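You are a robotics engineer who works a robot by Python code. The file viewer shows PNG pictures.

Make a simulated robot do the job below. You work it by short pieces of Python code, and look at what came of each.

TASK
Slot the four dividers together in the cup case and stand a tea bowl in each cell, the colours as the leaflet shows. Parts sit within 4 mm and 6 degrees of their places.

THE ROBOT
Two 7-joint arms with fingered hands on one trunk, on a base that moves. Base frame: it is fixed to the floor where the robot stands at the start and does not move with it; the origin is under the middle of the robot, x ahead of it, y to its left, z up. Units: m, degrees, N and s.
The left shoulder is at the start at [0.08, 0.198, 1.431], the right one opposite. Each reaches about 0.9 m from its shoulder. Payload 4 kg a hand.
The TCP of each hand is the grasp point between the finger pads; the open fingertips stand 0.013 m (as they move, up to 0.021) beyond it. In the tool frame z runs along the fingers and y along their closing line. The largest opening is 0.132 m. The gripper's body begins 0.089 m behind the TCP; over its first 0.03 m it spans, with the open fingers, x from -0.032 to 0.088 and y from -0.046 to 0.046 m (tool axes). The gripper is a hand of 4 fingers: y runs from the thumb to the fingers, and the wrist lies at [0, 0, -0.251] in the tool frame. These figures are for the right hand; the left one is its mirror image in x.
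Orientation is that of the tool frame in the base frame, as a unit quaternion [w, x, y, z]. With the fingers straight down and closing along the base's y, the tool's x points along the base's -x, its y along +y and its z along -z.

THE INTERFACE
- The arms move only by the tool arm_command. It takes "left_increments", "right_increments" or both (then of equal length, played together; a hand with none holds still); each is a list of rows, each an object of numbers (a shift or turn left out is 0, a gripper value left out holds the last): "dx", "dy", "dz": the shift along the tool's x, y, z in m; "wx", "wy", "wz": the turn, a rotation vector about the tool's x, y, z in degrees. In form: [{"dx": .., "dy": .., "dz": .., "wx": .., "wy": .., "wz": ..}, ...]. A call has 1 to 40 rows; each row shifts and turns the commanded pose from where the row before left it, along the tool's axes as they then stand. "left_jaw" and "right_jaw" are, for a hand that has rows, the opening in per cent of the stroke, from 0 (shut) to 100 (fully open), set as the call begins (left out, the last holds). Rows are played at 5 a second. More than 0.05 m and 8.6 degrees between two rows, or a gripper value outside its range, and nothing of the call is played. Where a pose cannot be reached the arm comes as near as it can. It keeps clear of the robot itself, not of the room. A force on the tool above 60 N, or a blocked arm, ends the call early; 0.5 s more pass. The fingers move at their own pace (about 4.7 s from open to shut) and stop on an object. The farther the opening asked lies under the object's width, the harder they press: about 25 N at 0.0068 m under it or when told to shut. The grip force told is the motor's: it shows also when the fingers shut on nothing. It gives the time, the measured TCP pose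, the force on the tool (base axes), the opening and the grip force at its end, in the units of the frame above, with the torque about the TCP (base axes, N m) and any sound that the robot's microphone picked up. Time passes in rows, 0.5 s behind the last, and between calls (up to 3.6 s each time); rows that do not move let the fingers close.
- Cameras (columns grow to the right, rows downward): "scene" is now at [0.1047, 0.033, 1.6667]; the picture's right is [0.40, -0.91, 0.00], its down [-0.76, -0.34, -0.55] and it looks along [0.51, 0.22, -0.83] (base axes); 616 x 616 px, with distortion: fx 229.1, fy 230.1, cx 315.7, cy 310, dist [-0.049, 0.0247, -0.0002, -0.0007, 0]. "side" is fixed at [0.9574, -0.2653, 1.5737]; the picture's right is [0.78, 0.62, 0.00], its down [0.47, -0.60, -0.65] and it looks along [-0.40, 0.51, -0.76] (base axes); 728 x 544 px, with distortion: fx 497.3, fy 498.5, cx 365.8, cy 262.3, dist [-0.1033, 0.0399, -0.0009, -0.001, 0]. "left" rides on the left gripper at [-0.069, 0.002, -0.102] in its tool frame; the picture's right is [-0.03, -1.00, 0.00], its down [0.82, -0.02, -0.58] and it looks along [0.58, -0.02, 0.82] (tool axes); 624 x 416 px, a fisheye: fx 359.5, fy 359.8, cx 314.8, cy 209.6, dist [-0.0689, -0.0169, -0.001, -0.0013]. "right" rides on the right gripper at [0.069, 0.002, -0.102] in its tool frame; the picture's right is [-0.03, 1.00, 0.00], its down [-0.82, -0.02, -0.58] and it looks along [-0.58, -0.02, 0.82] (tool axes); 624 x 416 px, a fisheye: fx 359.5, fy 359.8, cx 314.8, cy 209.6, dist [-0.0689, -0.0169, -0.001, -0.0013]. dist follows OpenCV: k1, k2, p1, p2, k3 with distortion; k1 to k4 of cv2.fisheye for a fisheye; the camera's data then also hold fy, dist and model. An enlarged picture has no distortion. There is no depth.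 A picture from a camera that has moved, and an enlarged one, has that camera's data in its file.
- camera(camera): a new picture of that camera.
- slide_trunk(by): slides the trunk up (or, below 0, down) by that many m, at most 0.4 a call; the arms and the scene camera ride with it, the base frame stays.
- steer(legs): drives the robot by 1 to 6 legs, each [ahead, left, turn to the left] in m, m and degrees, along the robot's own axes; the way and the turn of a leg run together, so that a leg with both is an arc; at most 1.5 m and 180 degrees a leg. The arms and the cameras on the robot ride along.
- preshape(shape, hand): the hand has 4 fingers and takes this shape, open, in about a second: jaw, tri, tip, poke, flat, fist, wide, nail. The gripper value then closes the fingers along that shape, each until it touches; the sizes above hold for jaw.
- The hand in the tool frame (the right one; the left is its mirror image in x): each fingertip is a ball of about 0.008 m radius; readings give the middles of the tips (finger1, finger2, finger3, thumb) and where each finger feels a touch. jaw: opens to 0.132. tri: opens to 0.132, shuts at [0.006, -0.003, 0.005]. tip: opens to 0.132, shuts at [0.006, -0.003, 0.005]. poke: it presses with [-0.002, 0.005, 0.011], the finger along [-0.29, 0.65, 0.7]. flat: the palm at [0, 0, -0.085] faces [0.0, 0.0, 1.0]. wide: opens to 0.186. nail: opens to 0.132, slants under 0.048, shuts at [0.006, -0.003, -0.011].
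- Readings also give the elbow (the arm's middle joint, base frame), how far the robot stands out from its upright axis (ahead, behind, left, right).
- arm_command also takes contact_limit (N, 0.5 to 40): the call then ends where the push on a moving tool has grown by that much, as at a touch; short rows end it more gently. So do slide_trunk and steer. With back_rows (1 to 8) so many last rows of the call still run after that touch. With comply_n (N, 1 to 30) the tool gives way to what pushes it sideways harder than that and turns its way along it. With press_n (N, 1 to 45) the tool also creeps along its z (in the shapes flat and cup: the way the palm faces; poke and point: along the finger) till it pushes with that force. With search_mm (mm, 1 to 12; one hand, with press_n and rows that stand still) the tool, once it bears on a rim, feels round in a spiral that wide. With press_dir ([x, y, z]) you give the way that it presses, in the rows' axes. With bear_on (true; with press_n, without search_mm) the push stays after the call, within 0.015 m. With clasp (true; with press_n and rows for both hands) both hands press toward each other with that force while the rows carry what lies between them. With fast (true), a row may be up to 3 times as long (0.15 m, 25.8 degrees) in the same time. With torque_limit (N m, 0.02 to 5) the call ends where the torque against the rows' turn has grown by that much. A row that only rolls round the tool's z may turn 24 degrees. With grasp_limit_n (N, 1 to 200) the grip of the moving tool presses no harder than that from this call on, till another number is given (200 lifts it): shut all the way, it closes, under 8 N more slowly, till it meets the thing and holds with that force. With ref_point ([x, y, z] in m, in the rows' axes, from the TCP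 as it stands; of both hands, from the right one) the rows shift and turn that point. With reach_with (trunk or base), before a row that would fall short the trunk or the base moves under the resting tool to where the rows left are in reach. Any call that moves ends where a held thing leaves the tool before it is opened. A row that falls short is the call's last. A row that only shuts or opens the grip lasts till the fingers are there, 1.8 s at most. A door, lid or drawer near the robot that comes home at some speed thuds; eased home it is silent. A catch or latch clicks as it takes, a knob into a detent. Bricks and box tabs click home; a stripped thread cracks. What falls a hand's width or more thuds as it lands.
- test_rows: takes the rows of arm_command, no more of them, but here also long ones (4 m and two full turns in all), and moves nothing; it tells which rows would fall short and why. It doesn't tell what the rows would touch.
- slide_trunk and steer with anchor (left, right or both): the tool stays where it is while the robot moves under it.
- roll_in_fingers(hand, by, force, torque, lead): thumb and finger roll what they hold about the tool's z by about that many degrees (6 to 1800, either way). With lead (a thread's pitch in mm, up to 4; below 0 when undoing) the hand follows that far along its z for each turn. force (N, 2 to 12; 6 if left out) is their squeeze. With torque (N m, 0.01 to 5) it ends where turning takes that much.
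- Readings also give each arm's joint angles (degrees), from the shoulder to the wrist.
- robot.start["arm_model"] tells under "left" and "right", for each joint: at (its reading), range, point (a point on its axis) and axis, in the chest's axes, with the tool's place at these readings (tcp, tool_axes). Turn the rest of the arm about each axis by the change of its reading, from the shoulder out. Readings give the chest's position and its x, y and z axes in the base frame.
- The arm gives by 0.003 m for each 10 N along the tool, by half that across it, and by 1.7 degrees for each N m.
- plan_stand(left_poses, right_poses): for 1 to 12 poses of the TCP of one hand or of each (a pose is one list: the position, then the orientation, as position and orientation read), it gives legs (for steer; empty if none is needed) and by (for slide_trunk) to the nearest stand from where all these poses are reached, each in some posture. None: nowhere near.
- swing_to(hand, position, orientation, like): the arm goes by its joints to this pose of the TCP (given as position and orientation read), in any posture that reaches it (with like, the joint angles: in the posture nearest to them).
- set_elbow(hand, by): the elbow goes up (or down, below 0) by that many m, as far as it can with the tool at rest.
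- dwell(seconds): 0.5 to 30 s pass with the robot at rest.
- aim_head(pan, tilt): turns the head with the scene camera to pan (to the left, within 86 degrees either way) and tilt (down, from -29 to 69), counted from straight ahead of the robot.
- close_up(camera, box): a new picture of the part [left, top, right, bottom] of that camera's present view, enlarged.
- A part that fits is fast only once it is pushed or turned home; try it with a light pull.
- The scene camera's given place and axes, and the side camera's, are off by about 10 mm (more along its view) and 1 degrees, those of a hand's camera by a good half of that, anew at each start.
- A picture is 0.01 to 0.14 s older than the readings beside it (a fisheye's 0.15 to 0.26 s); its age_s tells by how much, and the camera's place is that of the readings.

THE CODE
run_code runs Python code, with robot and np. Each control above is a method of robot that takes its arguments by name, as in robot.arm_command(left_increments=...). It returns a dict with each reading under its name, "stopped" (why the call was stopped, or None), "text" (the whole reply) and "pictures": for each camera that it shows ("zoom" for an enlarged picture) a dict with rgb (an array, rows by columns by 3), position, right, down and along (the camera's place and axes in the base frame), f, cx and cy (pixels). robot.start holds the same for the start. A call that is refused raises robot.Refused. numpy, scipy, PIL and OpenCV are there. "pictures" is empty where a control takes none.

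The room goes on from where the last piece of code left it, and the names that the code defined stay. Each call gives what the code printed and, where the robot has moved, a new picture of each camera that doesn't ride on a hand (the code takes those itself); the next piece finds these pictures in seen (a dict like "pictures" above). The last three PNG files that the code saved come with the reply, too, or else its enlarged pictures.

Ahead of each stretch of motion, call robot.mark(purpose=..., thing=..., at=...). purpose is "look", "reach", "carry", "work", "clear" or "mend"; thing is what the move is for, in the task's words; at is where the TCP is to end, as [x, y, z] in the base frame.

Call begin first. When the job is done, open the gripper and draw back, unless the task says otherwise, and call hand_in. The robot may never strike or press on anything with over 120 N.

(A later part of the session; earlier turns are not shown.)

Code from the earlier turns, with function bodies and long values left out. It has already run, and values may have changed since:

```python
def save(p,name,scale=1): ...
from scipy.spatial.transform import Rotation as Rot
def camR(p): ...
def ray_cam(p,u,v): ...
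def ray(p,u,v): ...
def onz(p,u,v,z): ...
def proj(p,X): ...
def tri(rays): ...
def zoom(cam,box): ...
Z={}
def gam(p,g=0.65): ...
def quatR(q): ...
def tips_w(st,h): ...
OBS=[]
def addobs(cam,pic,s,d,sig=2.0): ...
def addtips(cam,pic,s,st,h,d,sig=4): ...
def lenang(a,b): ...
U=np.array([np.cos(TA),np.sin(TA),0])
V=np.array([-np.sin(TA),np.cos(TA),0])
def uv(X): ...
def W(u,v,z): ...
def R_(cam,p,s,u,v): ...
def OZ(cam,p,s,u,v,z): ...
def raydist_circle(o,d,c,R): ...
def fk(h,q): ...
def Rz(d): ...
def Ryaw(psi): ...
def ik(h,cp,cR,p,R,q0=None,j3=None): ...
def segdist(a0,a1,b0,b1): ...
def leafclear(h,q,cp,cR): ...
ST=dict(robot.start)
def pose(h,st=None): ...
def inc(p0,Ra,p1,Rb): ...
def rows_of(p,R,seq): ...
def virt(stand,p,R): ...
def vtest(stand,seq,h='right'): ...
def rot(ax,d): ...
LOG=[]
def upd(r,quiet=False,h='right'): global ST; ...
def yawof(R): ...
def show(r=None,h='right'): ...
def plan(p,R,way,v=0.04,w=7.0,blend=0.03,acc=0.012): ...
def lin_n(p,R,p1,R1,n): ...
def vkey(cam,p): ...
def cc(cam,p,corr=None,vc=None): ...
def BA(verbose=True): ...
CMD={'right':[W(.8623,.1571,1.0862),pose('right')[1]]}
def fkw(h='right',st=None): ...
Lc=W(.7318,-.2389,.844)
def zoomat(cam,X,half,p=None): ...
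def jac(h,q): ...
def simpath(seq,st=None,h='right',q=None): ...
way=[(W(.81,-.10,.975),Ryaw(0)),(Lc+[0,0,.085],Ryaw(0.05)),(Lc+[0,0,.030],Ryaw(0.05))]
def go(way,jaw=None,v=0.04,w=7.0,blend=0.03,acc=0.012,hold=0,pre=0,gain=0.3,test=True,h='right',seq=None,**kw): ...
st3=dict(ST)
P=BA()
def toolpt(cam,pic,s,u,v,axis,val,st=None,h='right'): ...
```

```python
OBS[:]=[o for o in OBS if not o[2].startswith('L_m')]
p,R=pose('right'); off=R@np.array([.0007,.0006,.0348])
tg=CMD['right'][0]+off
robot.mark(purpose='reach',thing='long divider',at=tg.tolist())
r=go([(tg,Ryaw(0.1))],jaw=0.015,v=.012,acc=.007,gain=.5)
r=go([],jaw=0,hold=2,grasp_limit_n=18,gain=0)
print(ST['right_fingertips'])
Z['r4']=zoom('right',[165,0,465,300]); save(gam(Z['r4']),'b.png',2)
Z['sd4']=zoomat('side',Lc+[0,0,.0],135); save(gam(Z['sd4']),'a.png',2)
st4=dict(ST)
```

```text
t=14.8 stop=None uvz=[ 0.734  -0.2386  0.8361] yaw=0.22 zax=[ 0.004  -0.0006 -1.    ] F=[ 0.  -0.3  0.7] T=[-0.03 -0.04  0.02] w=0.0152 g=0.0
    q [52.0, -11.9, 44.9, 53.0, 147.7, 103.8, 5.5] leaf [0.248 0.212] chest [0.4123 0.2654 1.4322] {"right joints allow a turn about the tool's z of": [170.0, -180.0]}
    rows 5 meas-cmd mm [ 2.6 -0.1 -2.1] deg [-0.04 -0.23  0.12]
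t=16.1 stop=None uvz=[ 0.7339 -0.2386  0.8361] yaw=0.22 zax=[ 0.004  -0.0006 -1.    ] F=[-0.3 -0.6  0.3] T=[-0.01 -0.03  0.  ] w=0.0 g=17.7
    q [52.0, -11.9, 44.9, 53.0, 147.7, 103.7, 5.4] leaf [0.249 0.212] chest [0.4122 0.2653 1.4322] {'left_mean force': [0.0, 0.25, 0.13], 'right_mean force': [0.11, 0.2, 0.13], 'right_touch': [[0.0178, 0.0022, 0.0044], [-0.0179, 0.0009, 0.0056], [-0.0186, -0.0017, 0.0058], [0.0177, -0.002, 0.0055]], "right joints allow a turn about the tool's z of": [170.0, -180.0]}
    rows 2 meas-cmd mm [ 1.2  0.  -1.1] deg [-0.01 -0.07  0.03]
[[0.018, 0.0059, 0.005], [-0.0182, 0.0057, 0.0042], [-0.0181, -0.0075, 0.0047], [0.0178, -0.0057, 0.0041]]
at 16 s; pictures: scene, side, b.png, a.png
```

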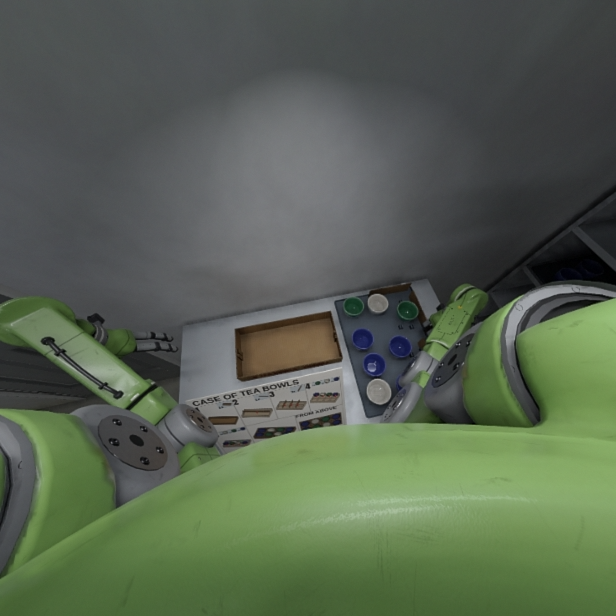

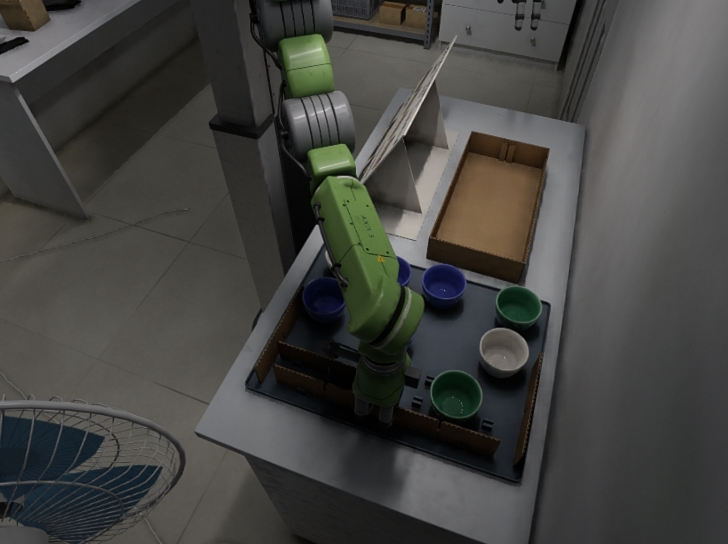

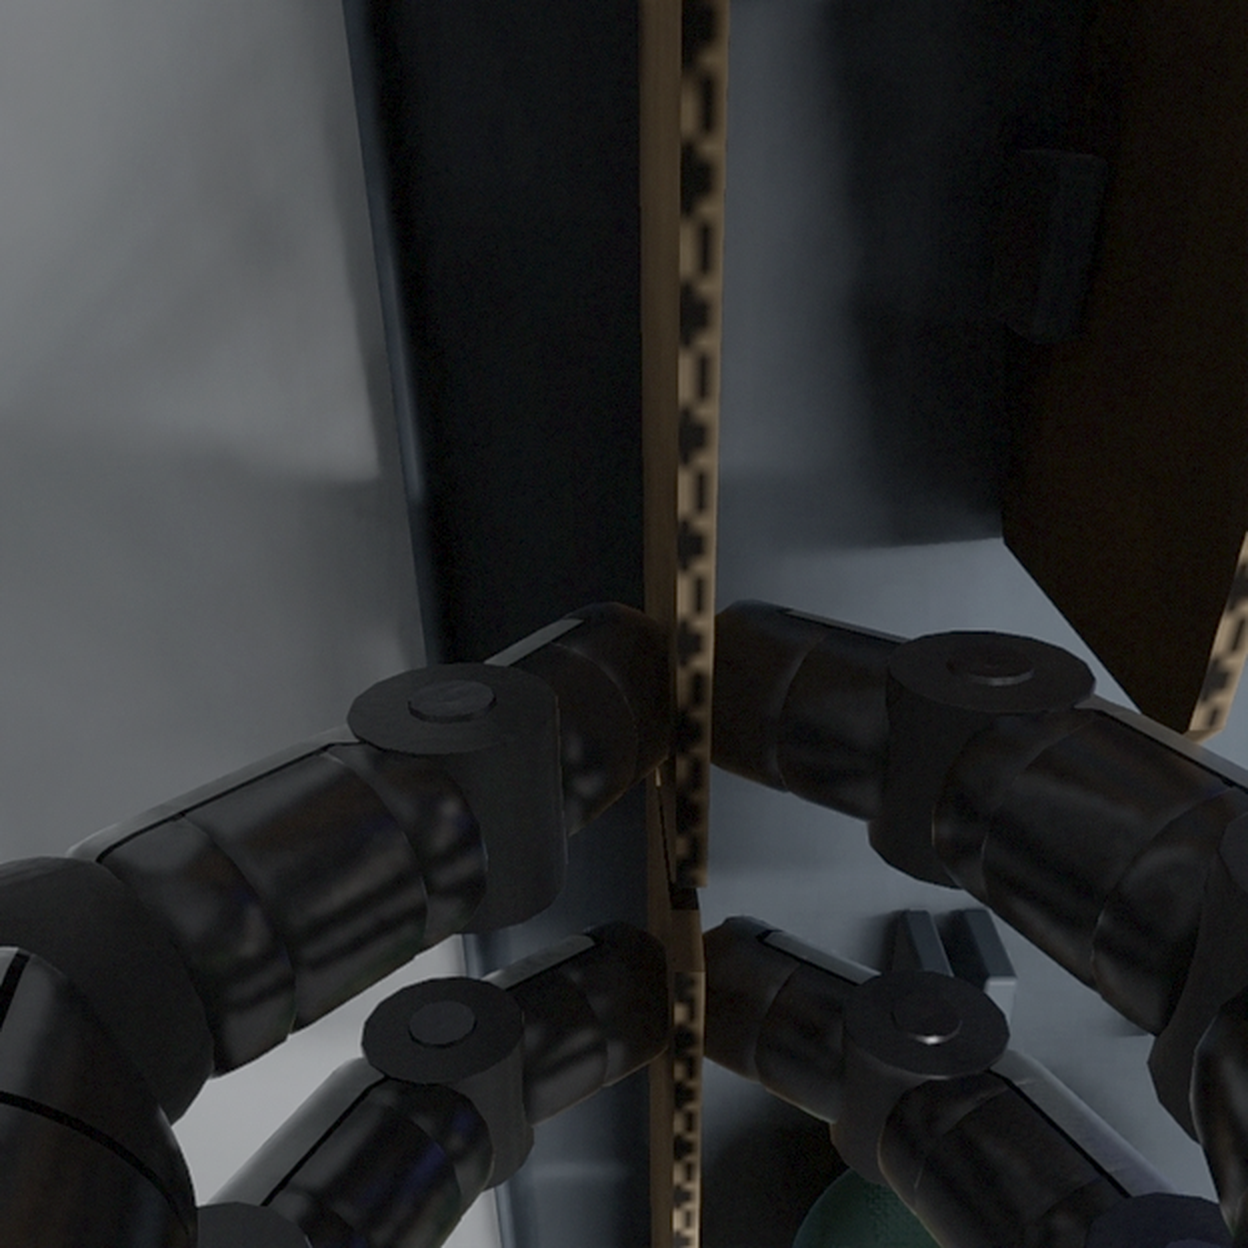

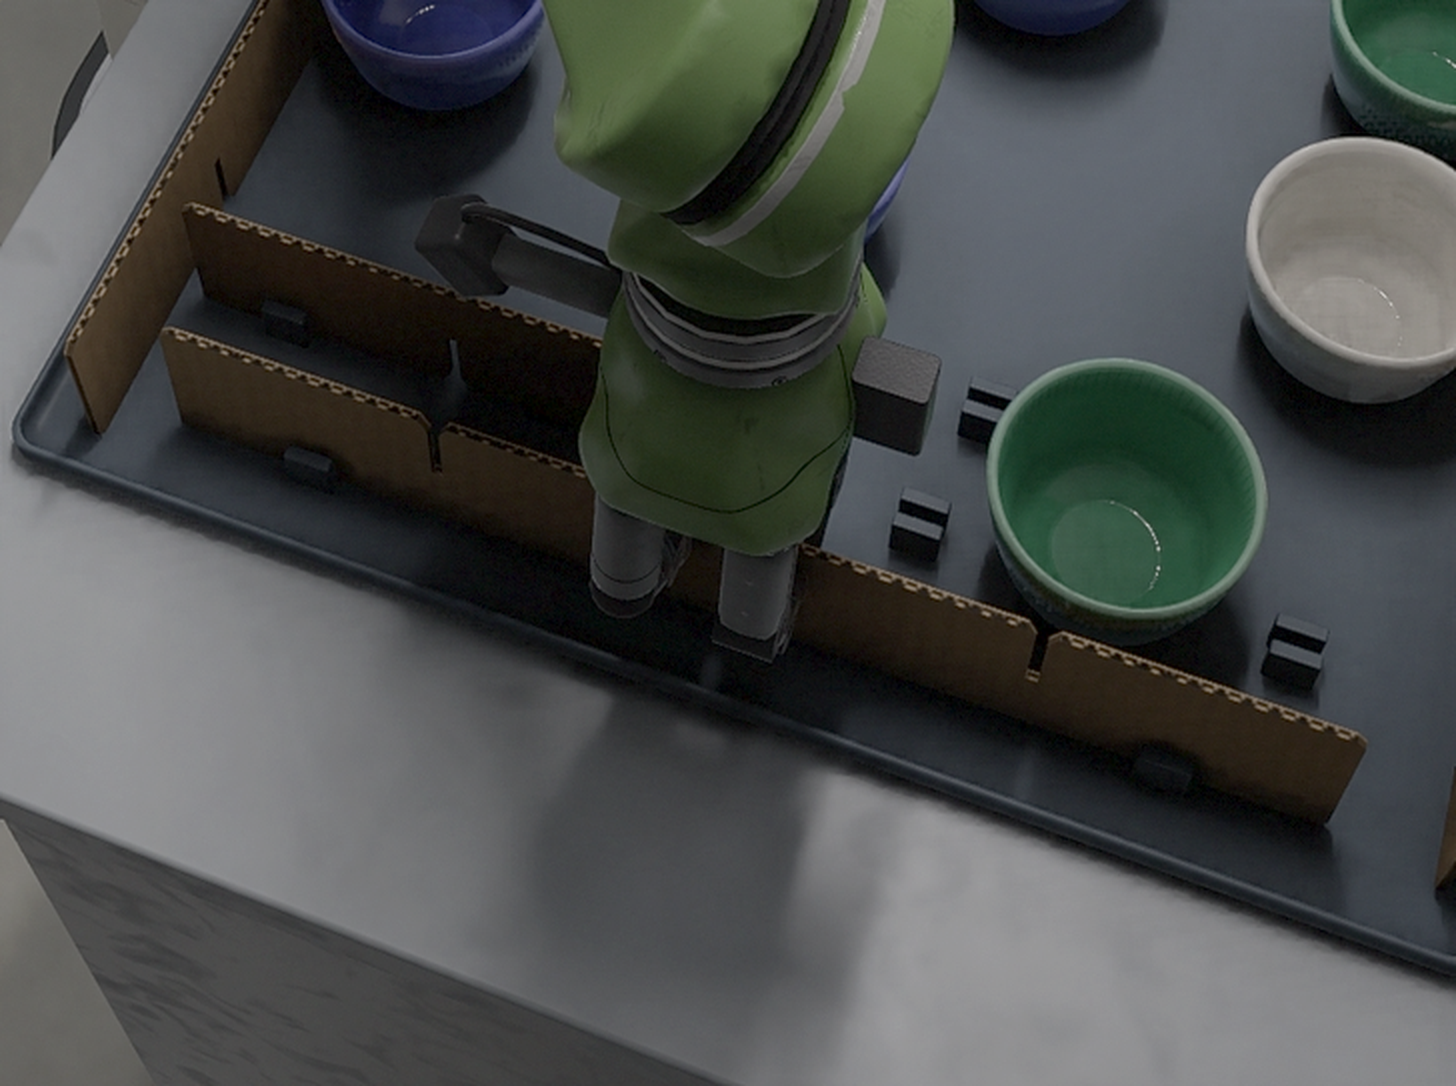

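```python
Kc=(P['K_tnr']+P['K_tfl']+P['K_tfr']+P['K_tnl'])/4; KA=-0.53
KU=Rz(KA)@U; KV=Rz(KA)@V
def Kp(a,b,z): return np.r_[(Kc+a*KU+b*KV)[:2],z]
def check(way,q=None,start=None,**kw):
    qs=simpath(plan(*(start or CMD['right']),way,**kw),q=q); cp=np.array(ST['chest position']); cR=np.array(ST['chest axes']).T
    lc=np.array([leafclear('right',q,cp,cR) for q in qs])
    print('min',qs.min(0).round(0),'max',qs.max(0).round(0),'end',qs[-1].round(0),'leaf',lc.min(0).round(3),'n',len(qs)); return qs
p,R=CMD['right']; print(uv(Kc))
way=[(p+[0,0,.095],R),(W(.815,-.02,.935),Ryaw(50)),(Kp(0,-.03,.935),Ryaw(90+KA)),(Kp(0,.001,.909),Ryaw(90+KA))]
qs=check(way,blend=.025); check(way+[(Kp(0,.001,.833),Ryaw(90+KA))],blend=.025)
if qs[:,1].min()>-41:
    robot.mark(purpose='carry',thing='long divider',at=Kp(0,.001,.833).tolist())
    r=go(way,blend=.025,acc=.009,v=.035)
    st5=dict(ST)
    Z['sc5_L']=zoom('scene',[212,315,284,387]); save(gam(Z['sc5_L']),'a.png',2)
    Z['sc5_R']=zoom('scene',[295,298,367,370]); save(gam(Z['sc5_R']),'b.png',2)
    Z['sd5']=zoom('side',[400,110,600,295]); save(gam(Z['sd5']),'c.png',2)
```

```text
[0.8062 0.316  0.8465]
min [-38. -37.  46.  54. 136. 105. -18.] max [ 52. -12.  67.  70. 147. 124.   5.] end [-38. -14.  55.  55. 140. 118.  -1.] leaf [0.096 0.143] n 22
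min [-38. -37.  42.  50. 136. 102. -18.] max [ 52.  -8.  67.  70. 148. 124.   7.] end [-38.  -8.  42.  50. 148. 102.   7.] leaf [0.06  0.124] n 24
t=21.4 stop=None uvz=[0.8059 0.3172 0.9109] yaw=89.30 zax=[-0.0021 -0.004  -1.    ] F=[-0.4 -0.1 -1.1] T=[ 0.02 -0.03  0.  ] w=0.0003 g=17.9
    q [-38.2, -14.0, 53.0, 57.7, 139.2, 119.6, -1.6] leaf [0.095 0.141] chest [0.4117 0.2673 1.4338] {'right_touch': [[0.018, 0.0024, 0.0043], [-0.0177, 0.001, 0.0049], [-0.018, -0.0019, 0.0054], [0.0179, -0.0019, 0.0049]], "right joints allow a turn about the tool's z of": [180.0, -180.0]}
    rows 24 meas-cmd mm [-0.4  0.2  1.9] deg [-0.23  0.12 -0.17]
at 21 s; pictures: scene, side, a.png, b.png, c.png
```

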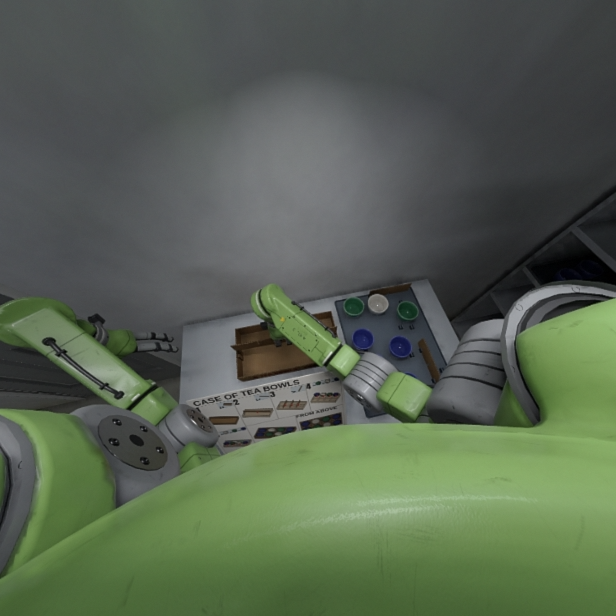

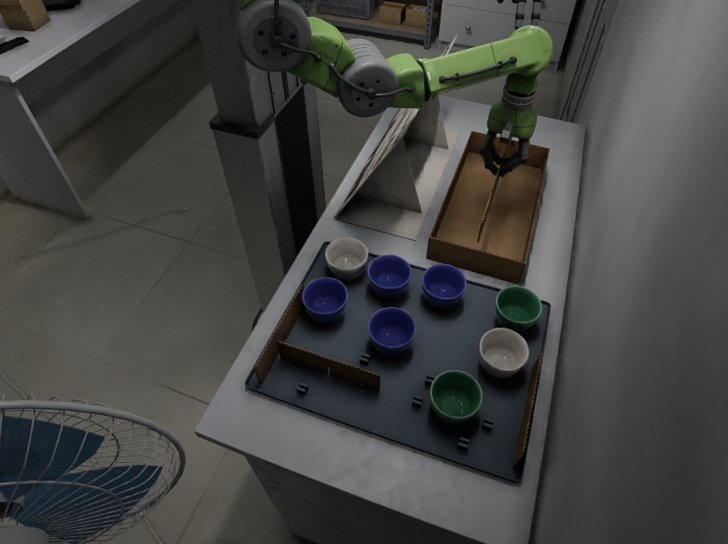

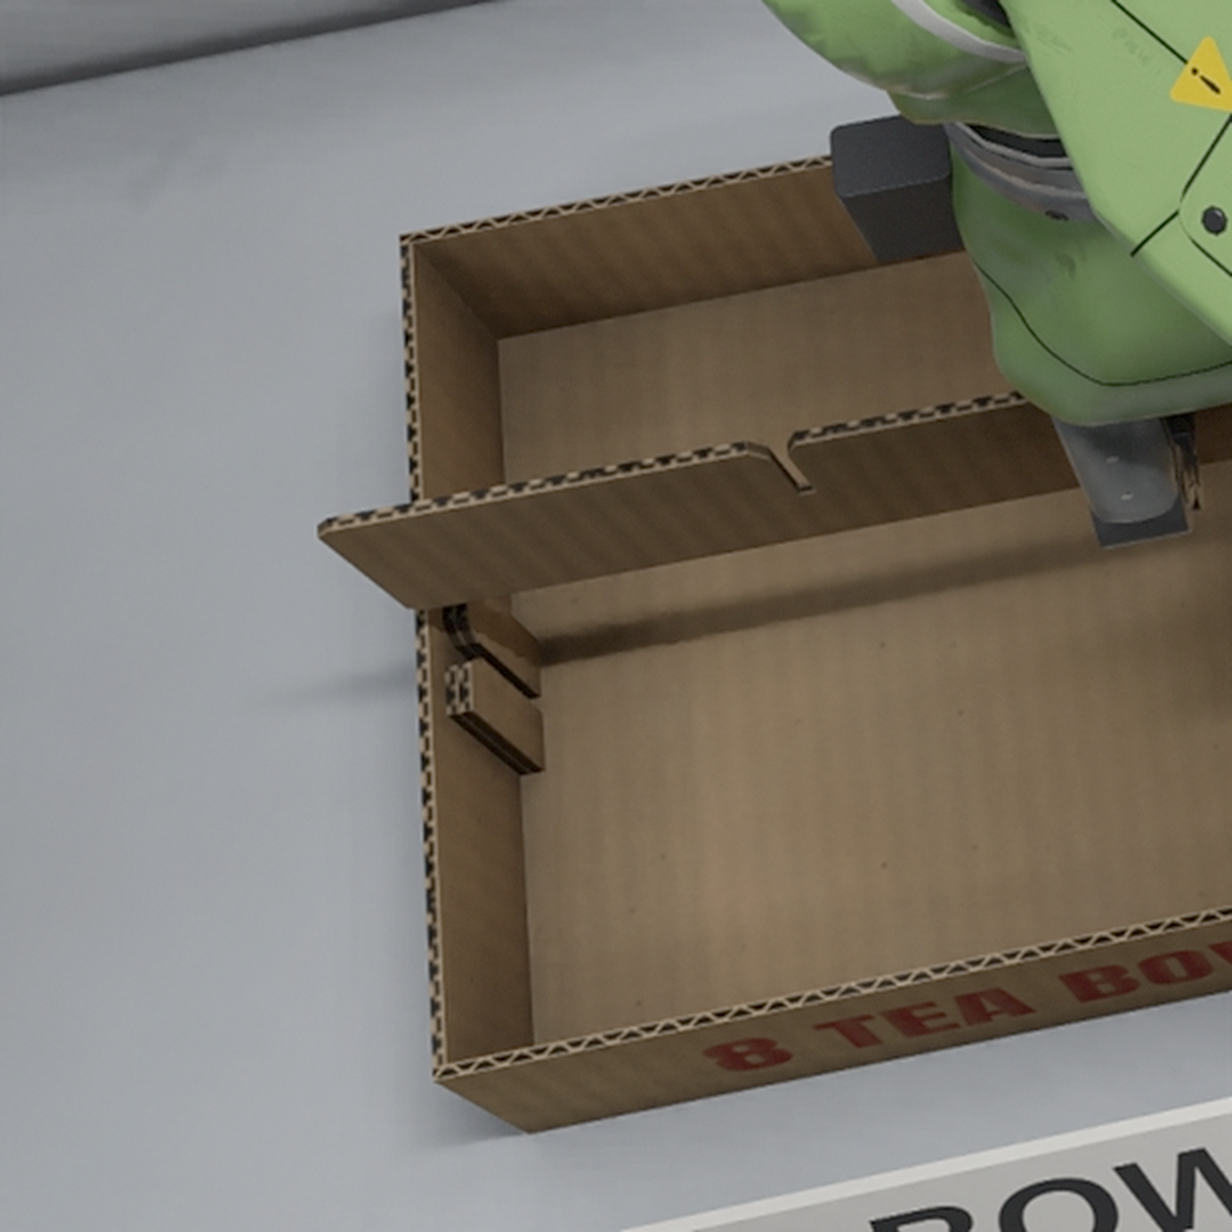

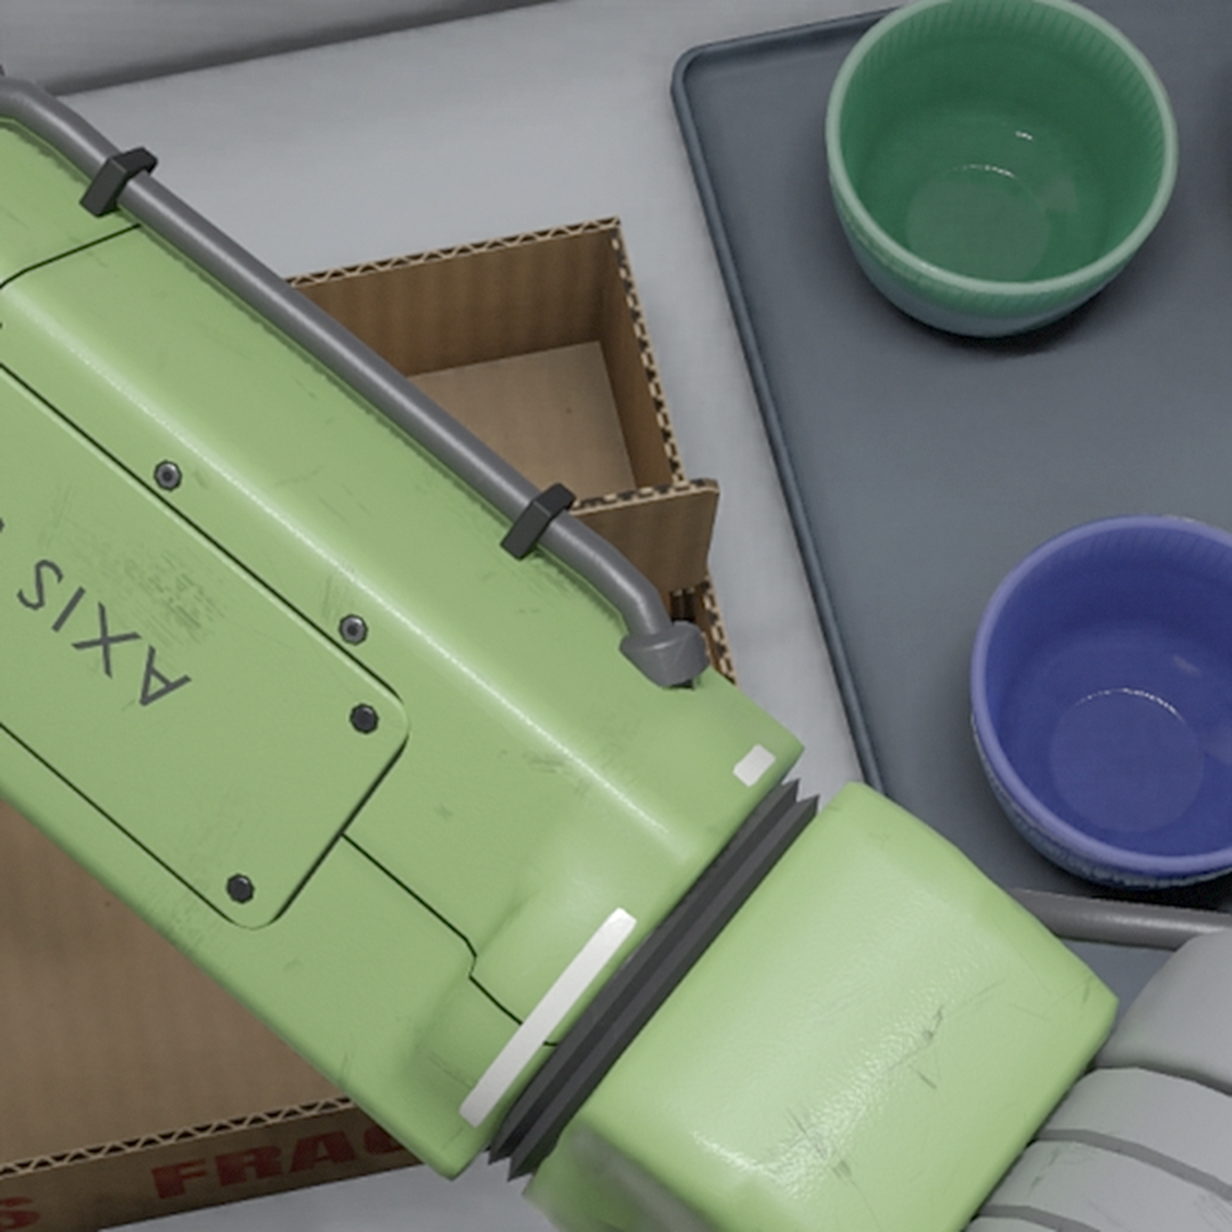

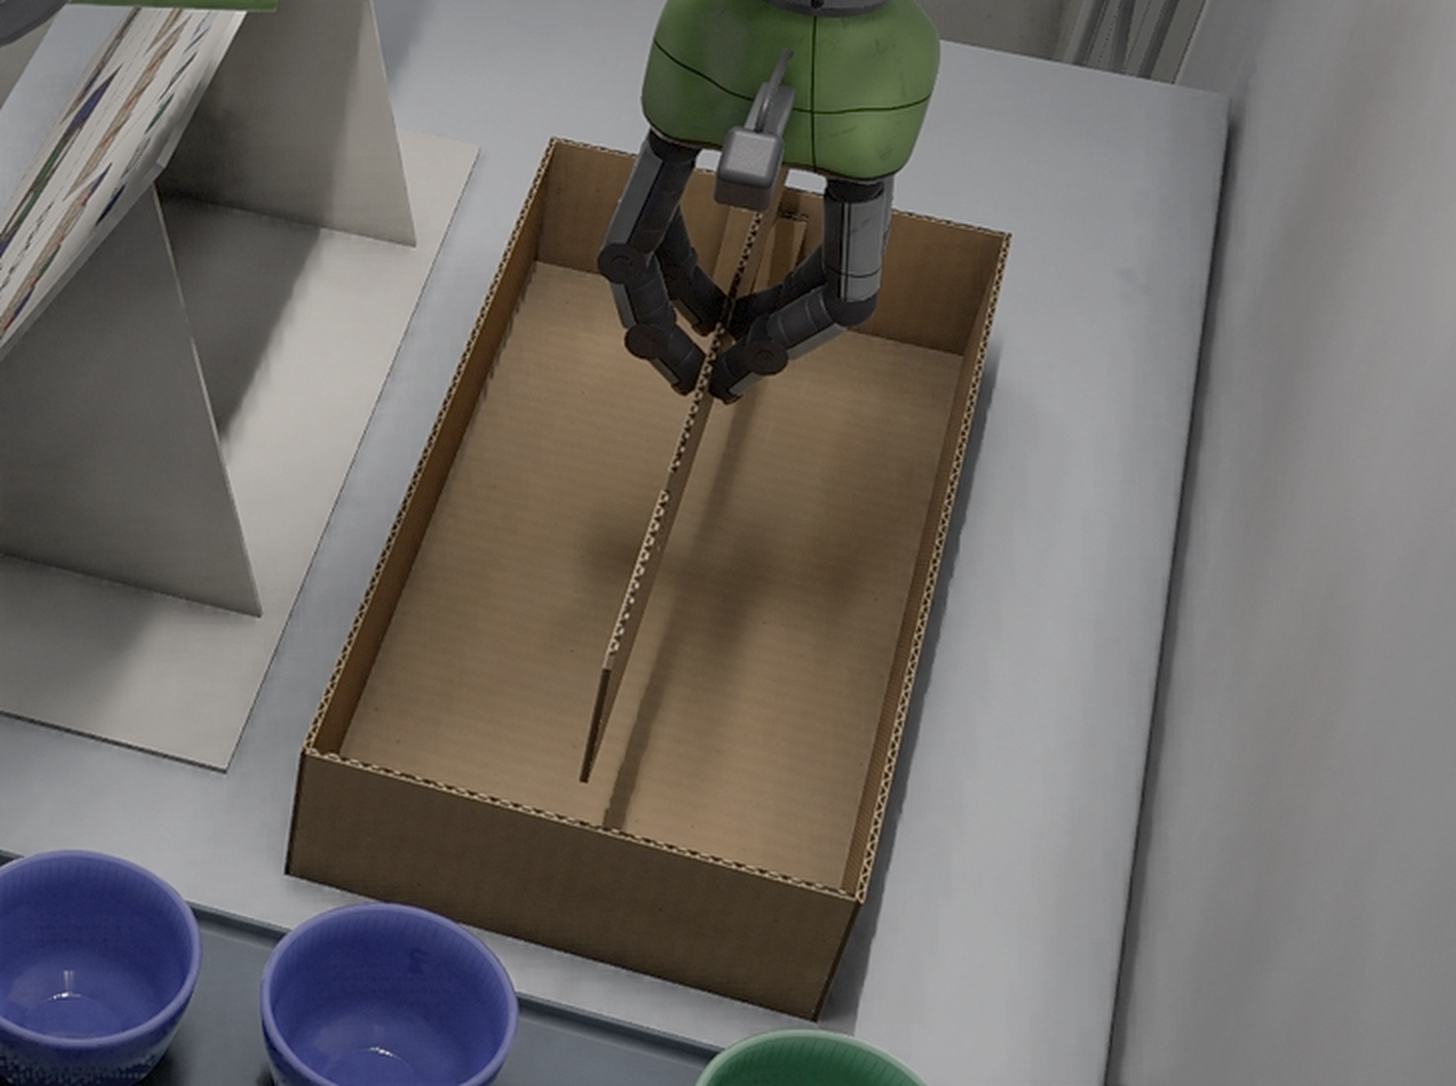

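```python
SCREF={k:Z['sc2_L'][k] for k in ('position','right','down','along')}
def fixsc(p): p.update(SCREF); return p
fixsc(Z['sc5_L']); fixsc(Z['sc5_R'])
def kf(X): d=np.asarray(X)-Kc; return np.array([d@KU,d@KV,X[2]])
Z['sd5z']=zoomat('side',Kp(0,-.188,.88),52); save(gam(Z['sd5z']),'a.png',2)
Z['r5']=zoom('right',[250,270,400,400]); save(gam(Z['r5']),'b.png',2)
Z['l5']=zoomat('left',Kp(0,.188,.86),60); save(gam(Z['l5']),'c.png',1.5)
X,e=tri([R_('scene',Z['sc5_R'],2,709,484),R_('side',Z['sd5'],2,610,656)]); print('top right',kf(X),e); zt=X[2]
print('top left',kf(OZ('scene',Z['sc5_L'],2,327,524,zt)))
X,e=tri([R_('scene',Z['sc5_R'],2,699,582),R_('side',Z['sd5'],2,583,780)]); print('bot right',kf(X),e)
print('bot left near face',kf(OZ('scene',Z['sc5_L'],2,417,610,X[2])))
print(proj(cc('side',Z['sd5z']),[P['K_tnr'],P['K_tfr']])*2)
```

```text
top right [-0.0026 -0.1862  0.9207] [0.0001, 0.0001]
top left [0.0006 0.1867 0.9207]
bot right [-0.0017 -0.1877  0.863 ] [0.0004, 0.0004]
bot left near face [0.     0.1875 0.863 ]
[[  26.0217  565.1652]
 [1373.1047  924.3995]]
at 21 s; pictures: a.png, b.png, c.png
```

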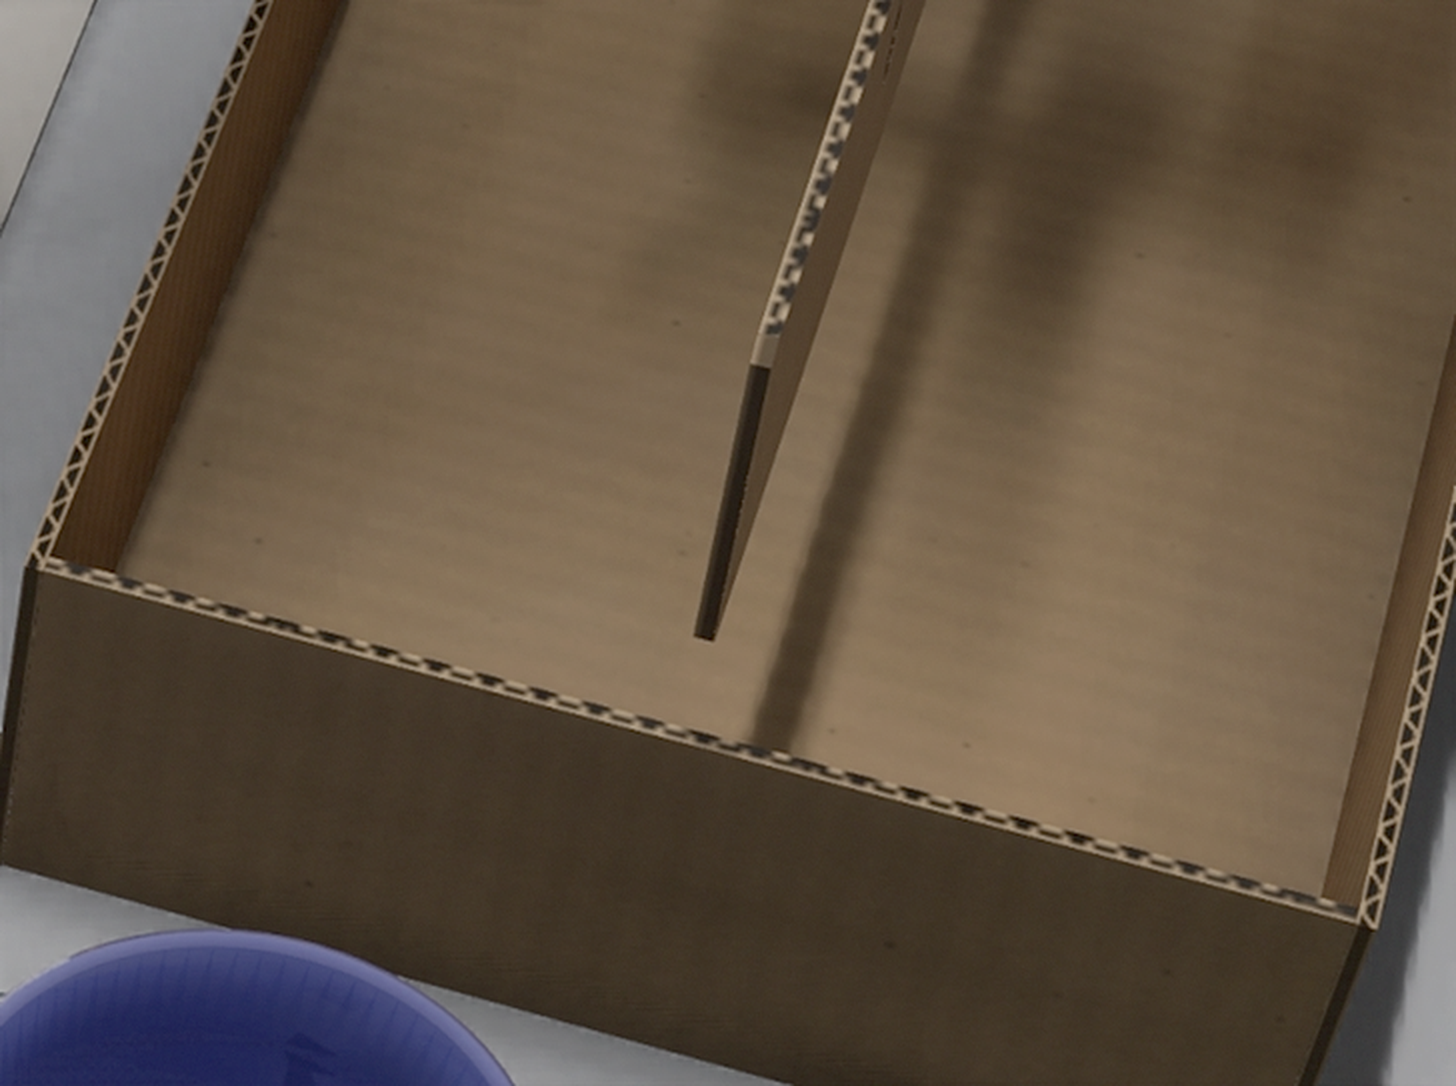

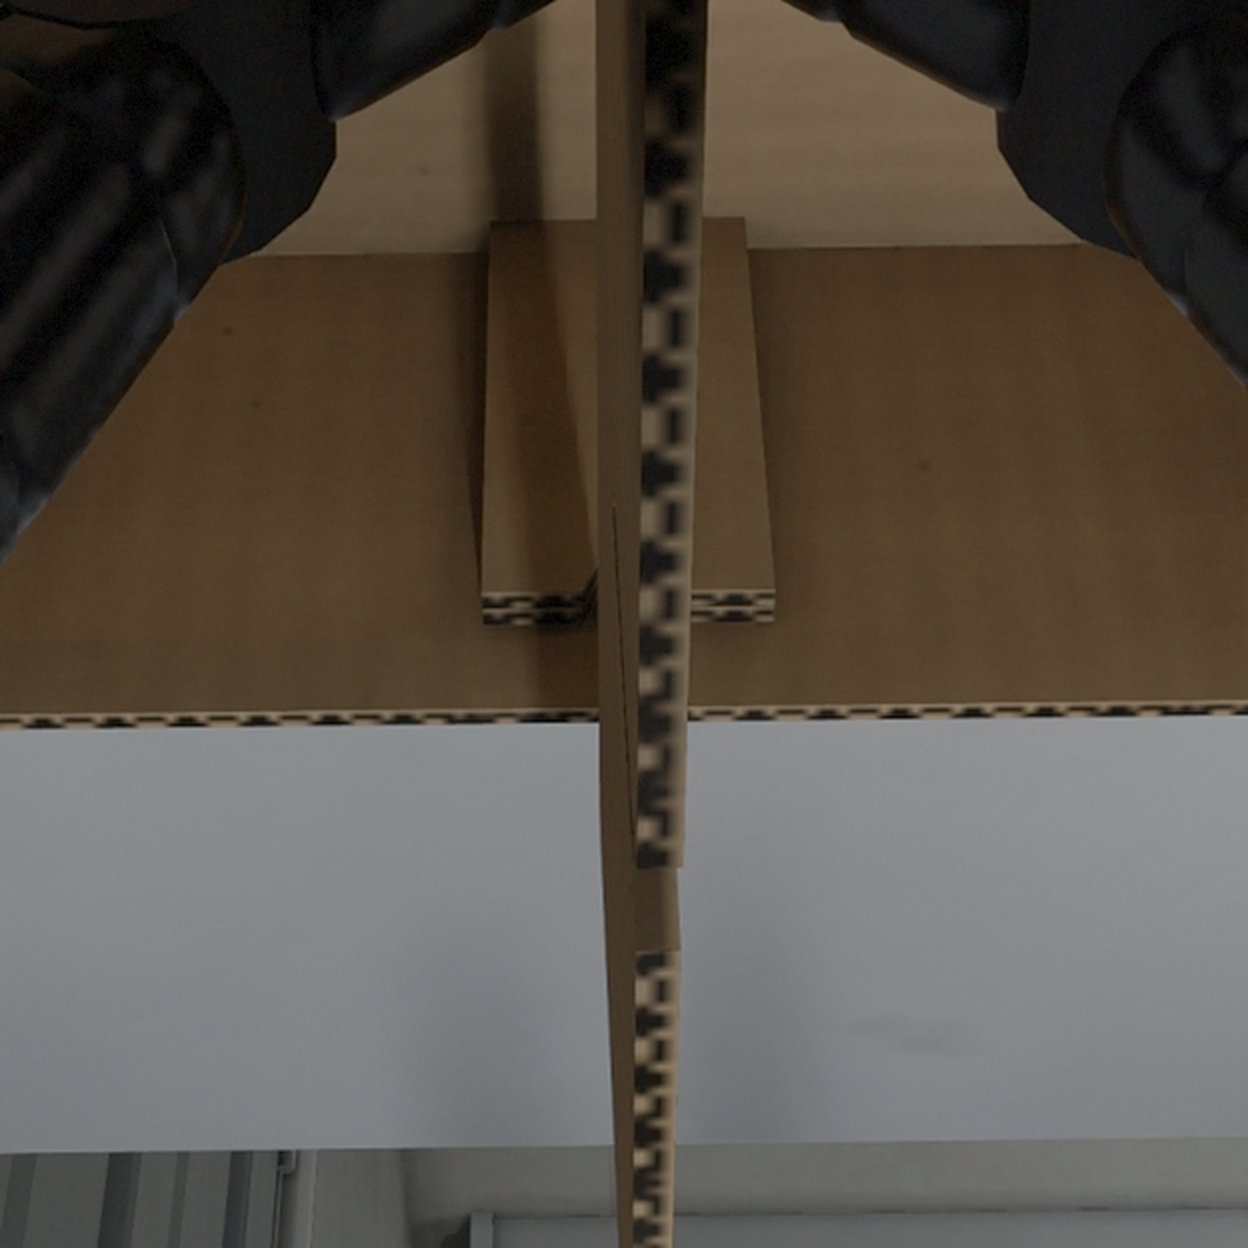

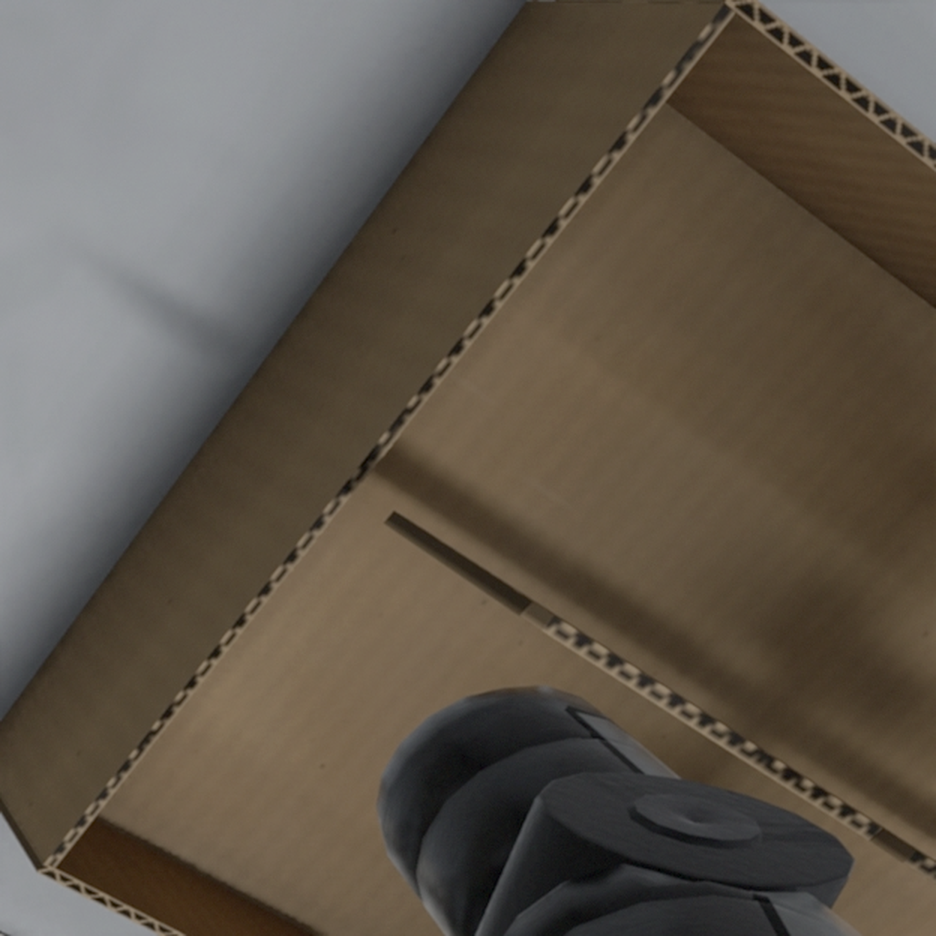

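```python
a=OZ('left',Z['l5'],1.5,729,-3,.8465);b=OZ('left',Z['l5'],1.5,38,868,.8465);c=OZ('left',Z['l5'],1.5,390,517,.864)
print(kf(a),kf(b),kf(c)-kf((a+b)/2))
print(kf(OZ('side',Z['sd5z'],2,704,638,.864)),kf(OZ('side',Z['sd5z'],2,26,567,.8465)),kf(OZ('side',Z['sd5z'],2,1375,929,.8465)))
p,R=CMD['right']; R2=Rz(.45)@R
seq=plan(p,R,[(p+[0,0,-.008],R2),(p+[0,0,-.081],R2)],v=.005,acc=.005,blend=.002)
robot.mark(purpose='carry',thing='long divider',at=(p+[0,0,-.078]).tolist())
r=go([],seq=seq,contact_limit=4,gain=0)
st6=dict(ST)
Z['sc6_L']=fixsc(zoom('scene',[212,315,284,387])); save(gam(Z['sc6_L']),'a.png',2)
Z['r6']=zoom('right',[200,230,450,415]); save(gam(Z['r6']),'b.png',1.5)
Z['sd6']=zoom('side',[330,60,620,295]); save(gam(Z['sd6']),'c.png',2)
```

```text
[0.1012 0.1942 0.8465] [-0.0902  0.1939  0.8465] [ 0.0024 -0.0029  0.0175]
[-0.001  -0.1894  0.864 ] [-0.0969 -0.1935  0.8465] [ 0.0973 -0.1937  0.8465]
t=25.4 stop=stopped in row 17 (right hand): the force on the tool changed by as much as was asked; the commanded pose now lies on the row's line, as far along as the tool got uvz=[0.8065 0.3185 0.8338] yaw=89.87 zax=[-0.0032 -0.0023 -1.    ] F=[-0.1 -0.6 -0.2] T=[0.01 0.02 0.05] w=0.0007 g=18.8
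    q [-38.2, -7.0, 40.0, 52.9, 147.3, 103.9, 6.0] leaf [0.058 0.12 ] chest [0.413  0.2682 1.4319] {'right_touch': [[0.0182, 0.0018, 0.0028], [-0.0184, 0.0012, 0.0055], [-0.018, -0.0021, 0.0036], [0.0177, -0.0016, 0.0038]], "right joints allow a turn about the tool's z of": [170.0, -180.0], 'stopped in row 17 (right hand)': "the force on the tool changed by as much as was asked; the commanded pose now lies on the row's line, as far along as the tool got"}
    rows 17 meas-cmd mm [0.4 1.5 5.2] deg [0.03 0.1  0.07]
at 25 s; pictures: scene, side, a.png, b.png, c.png
```

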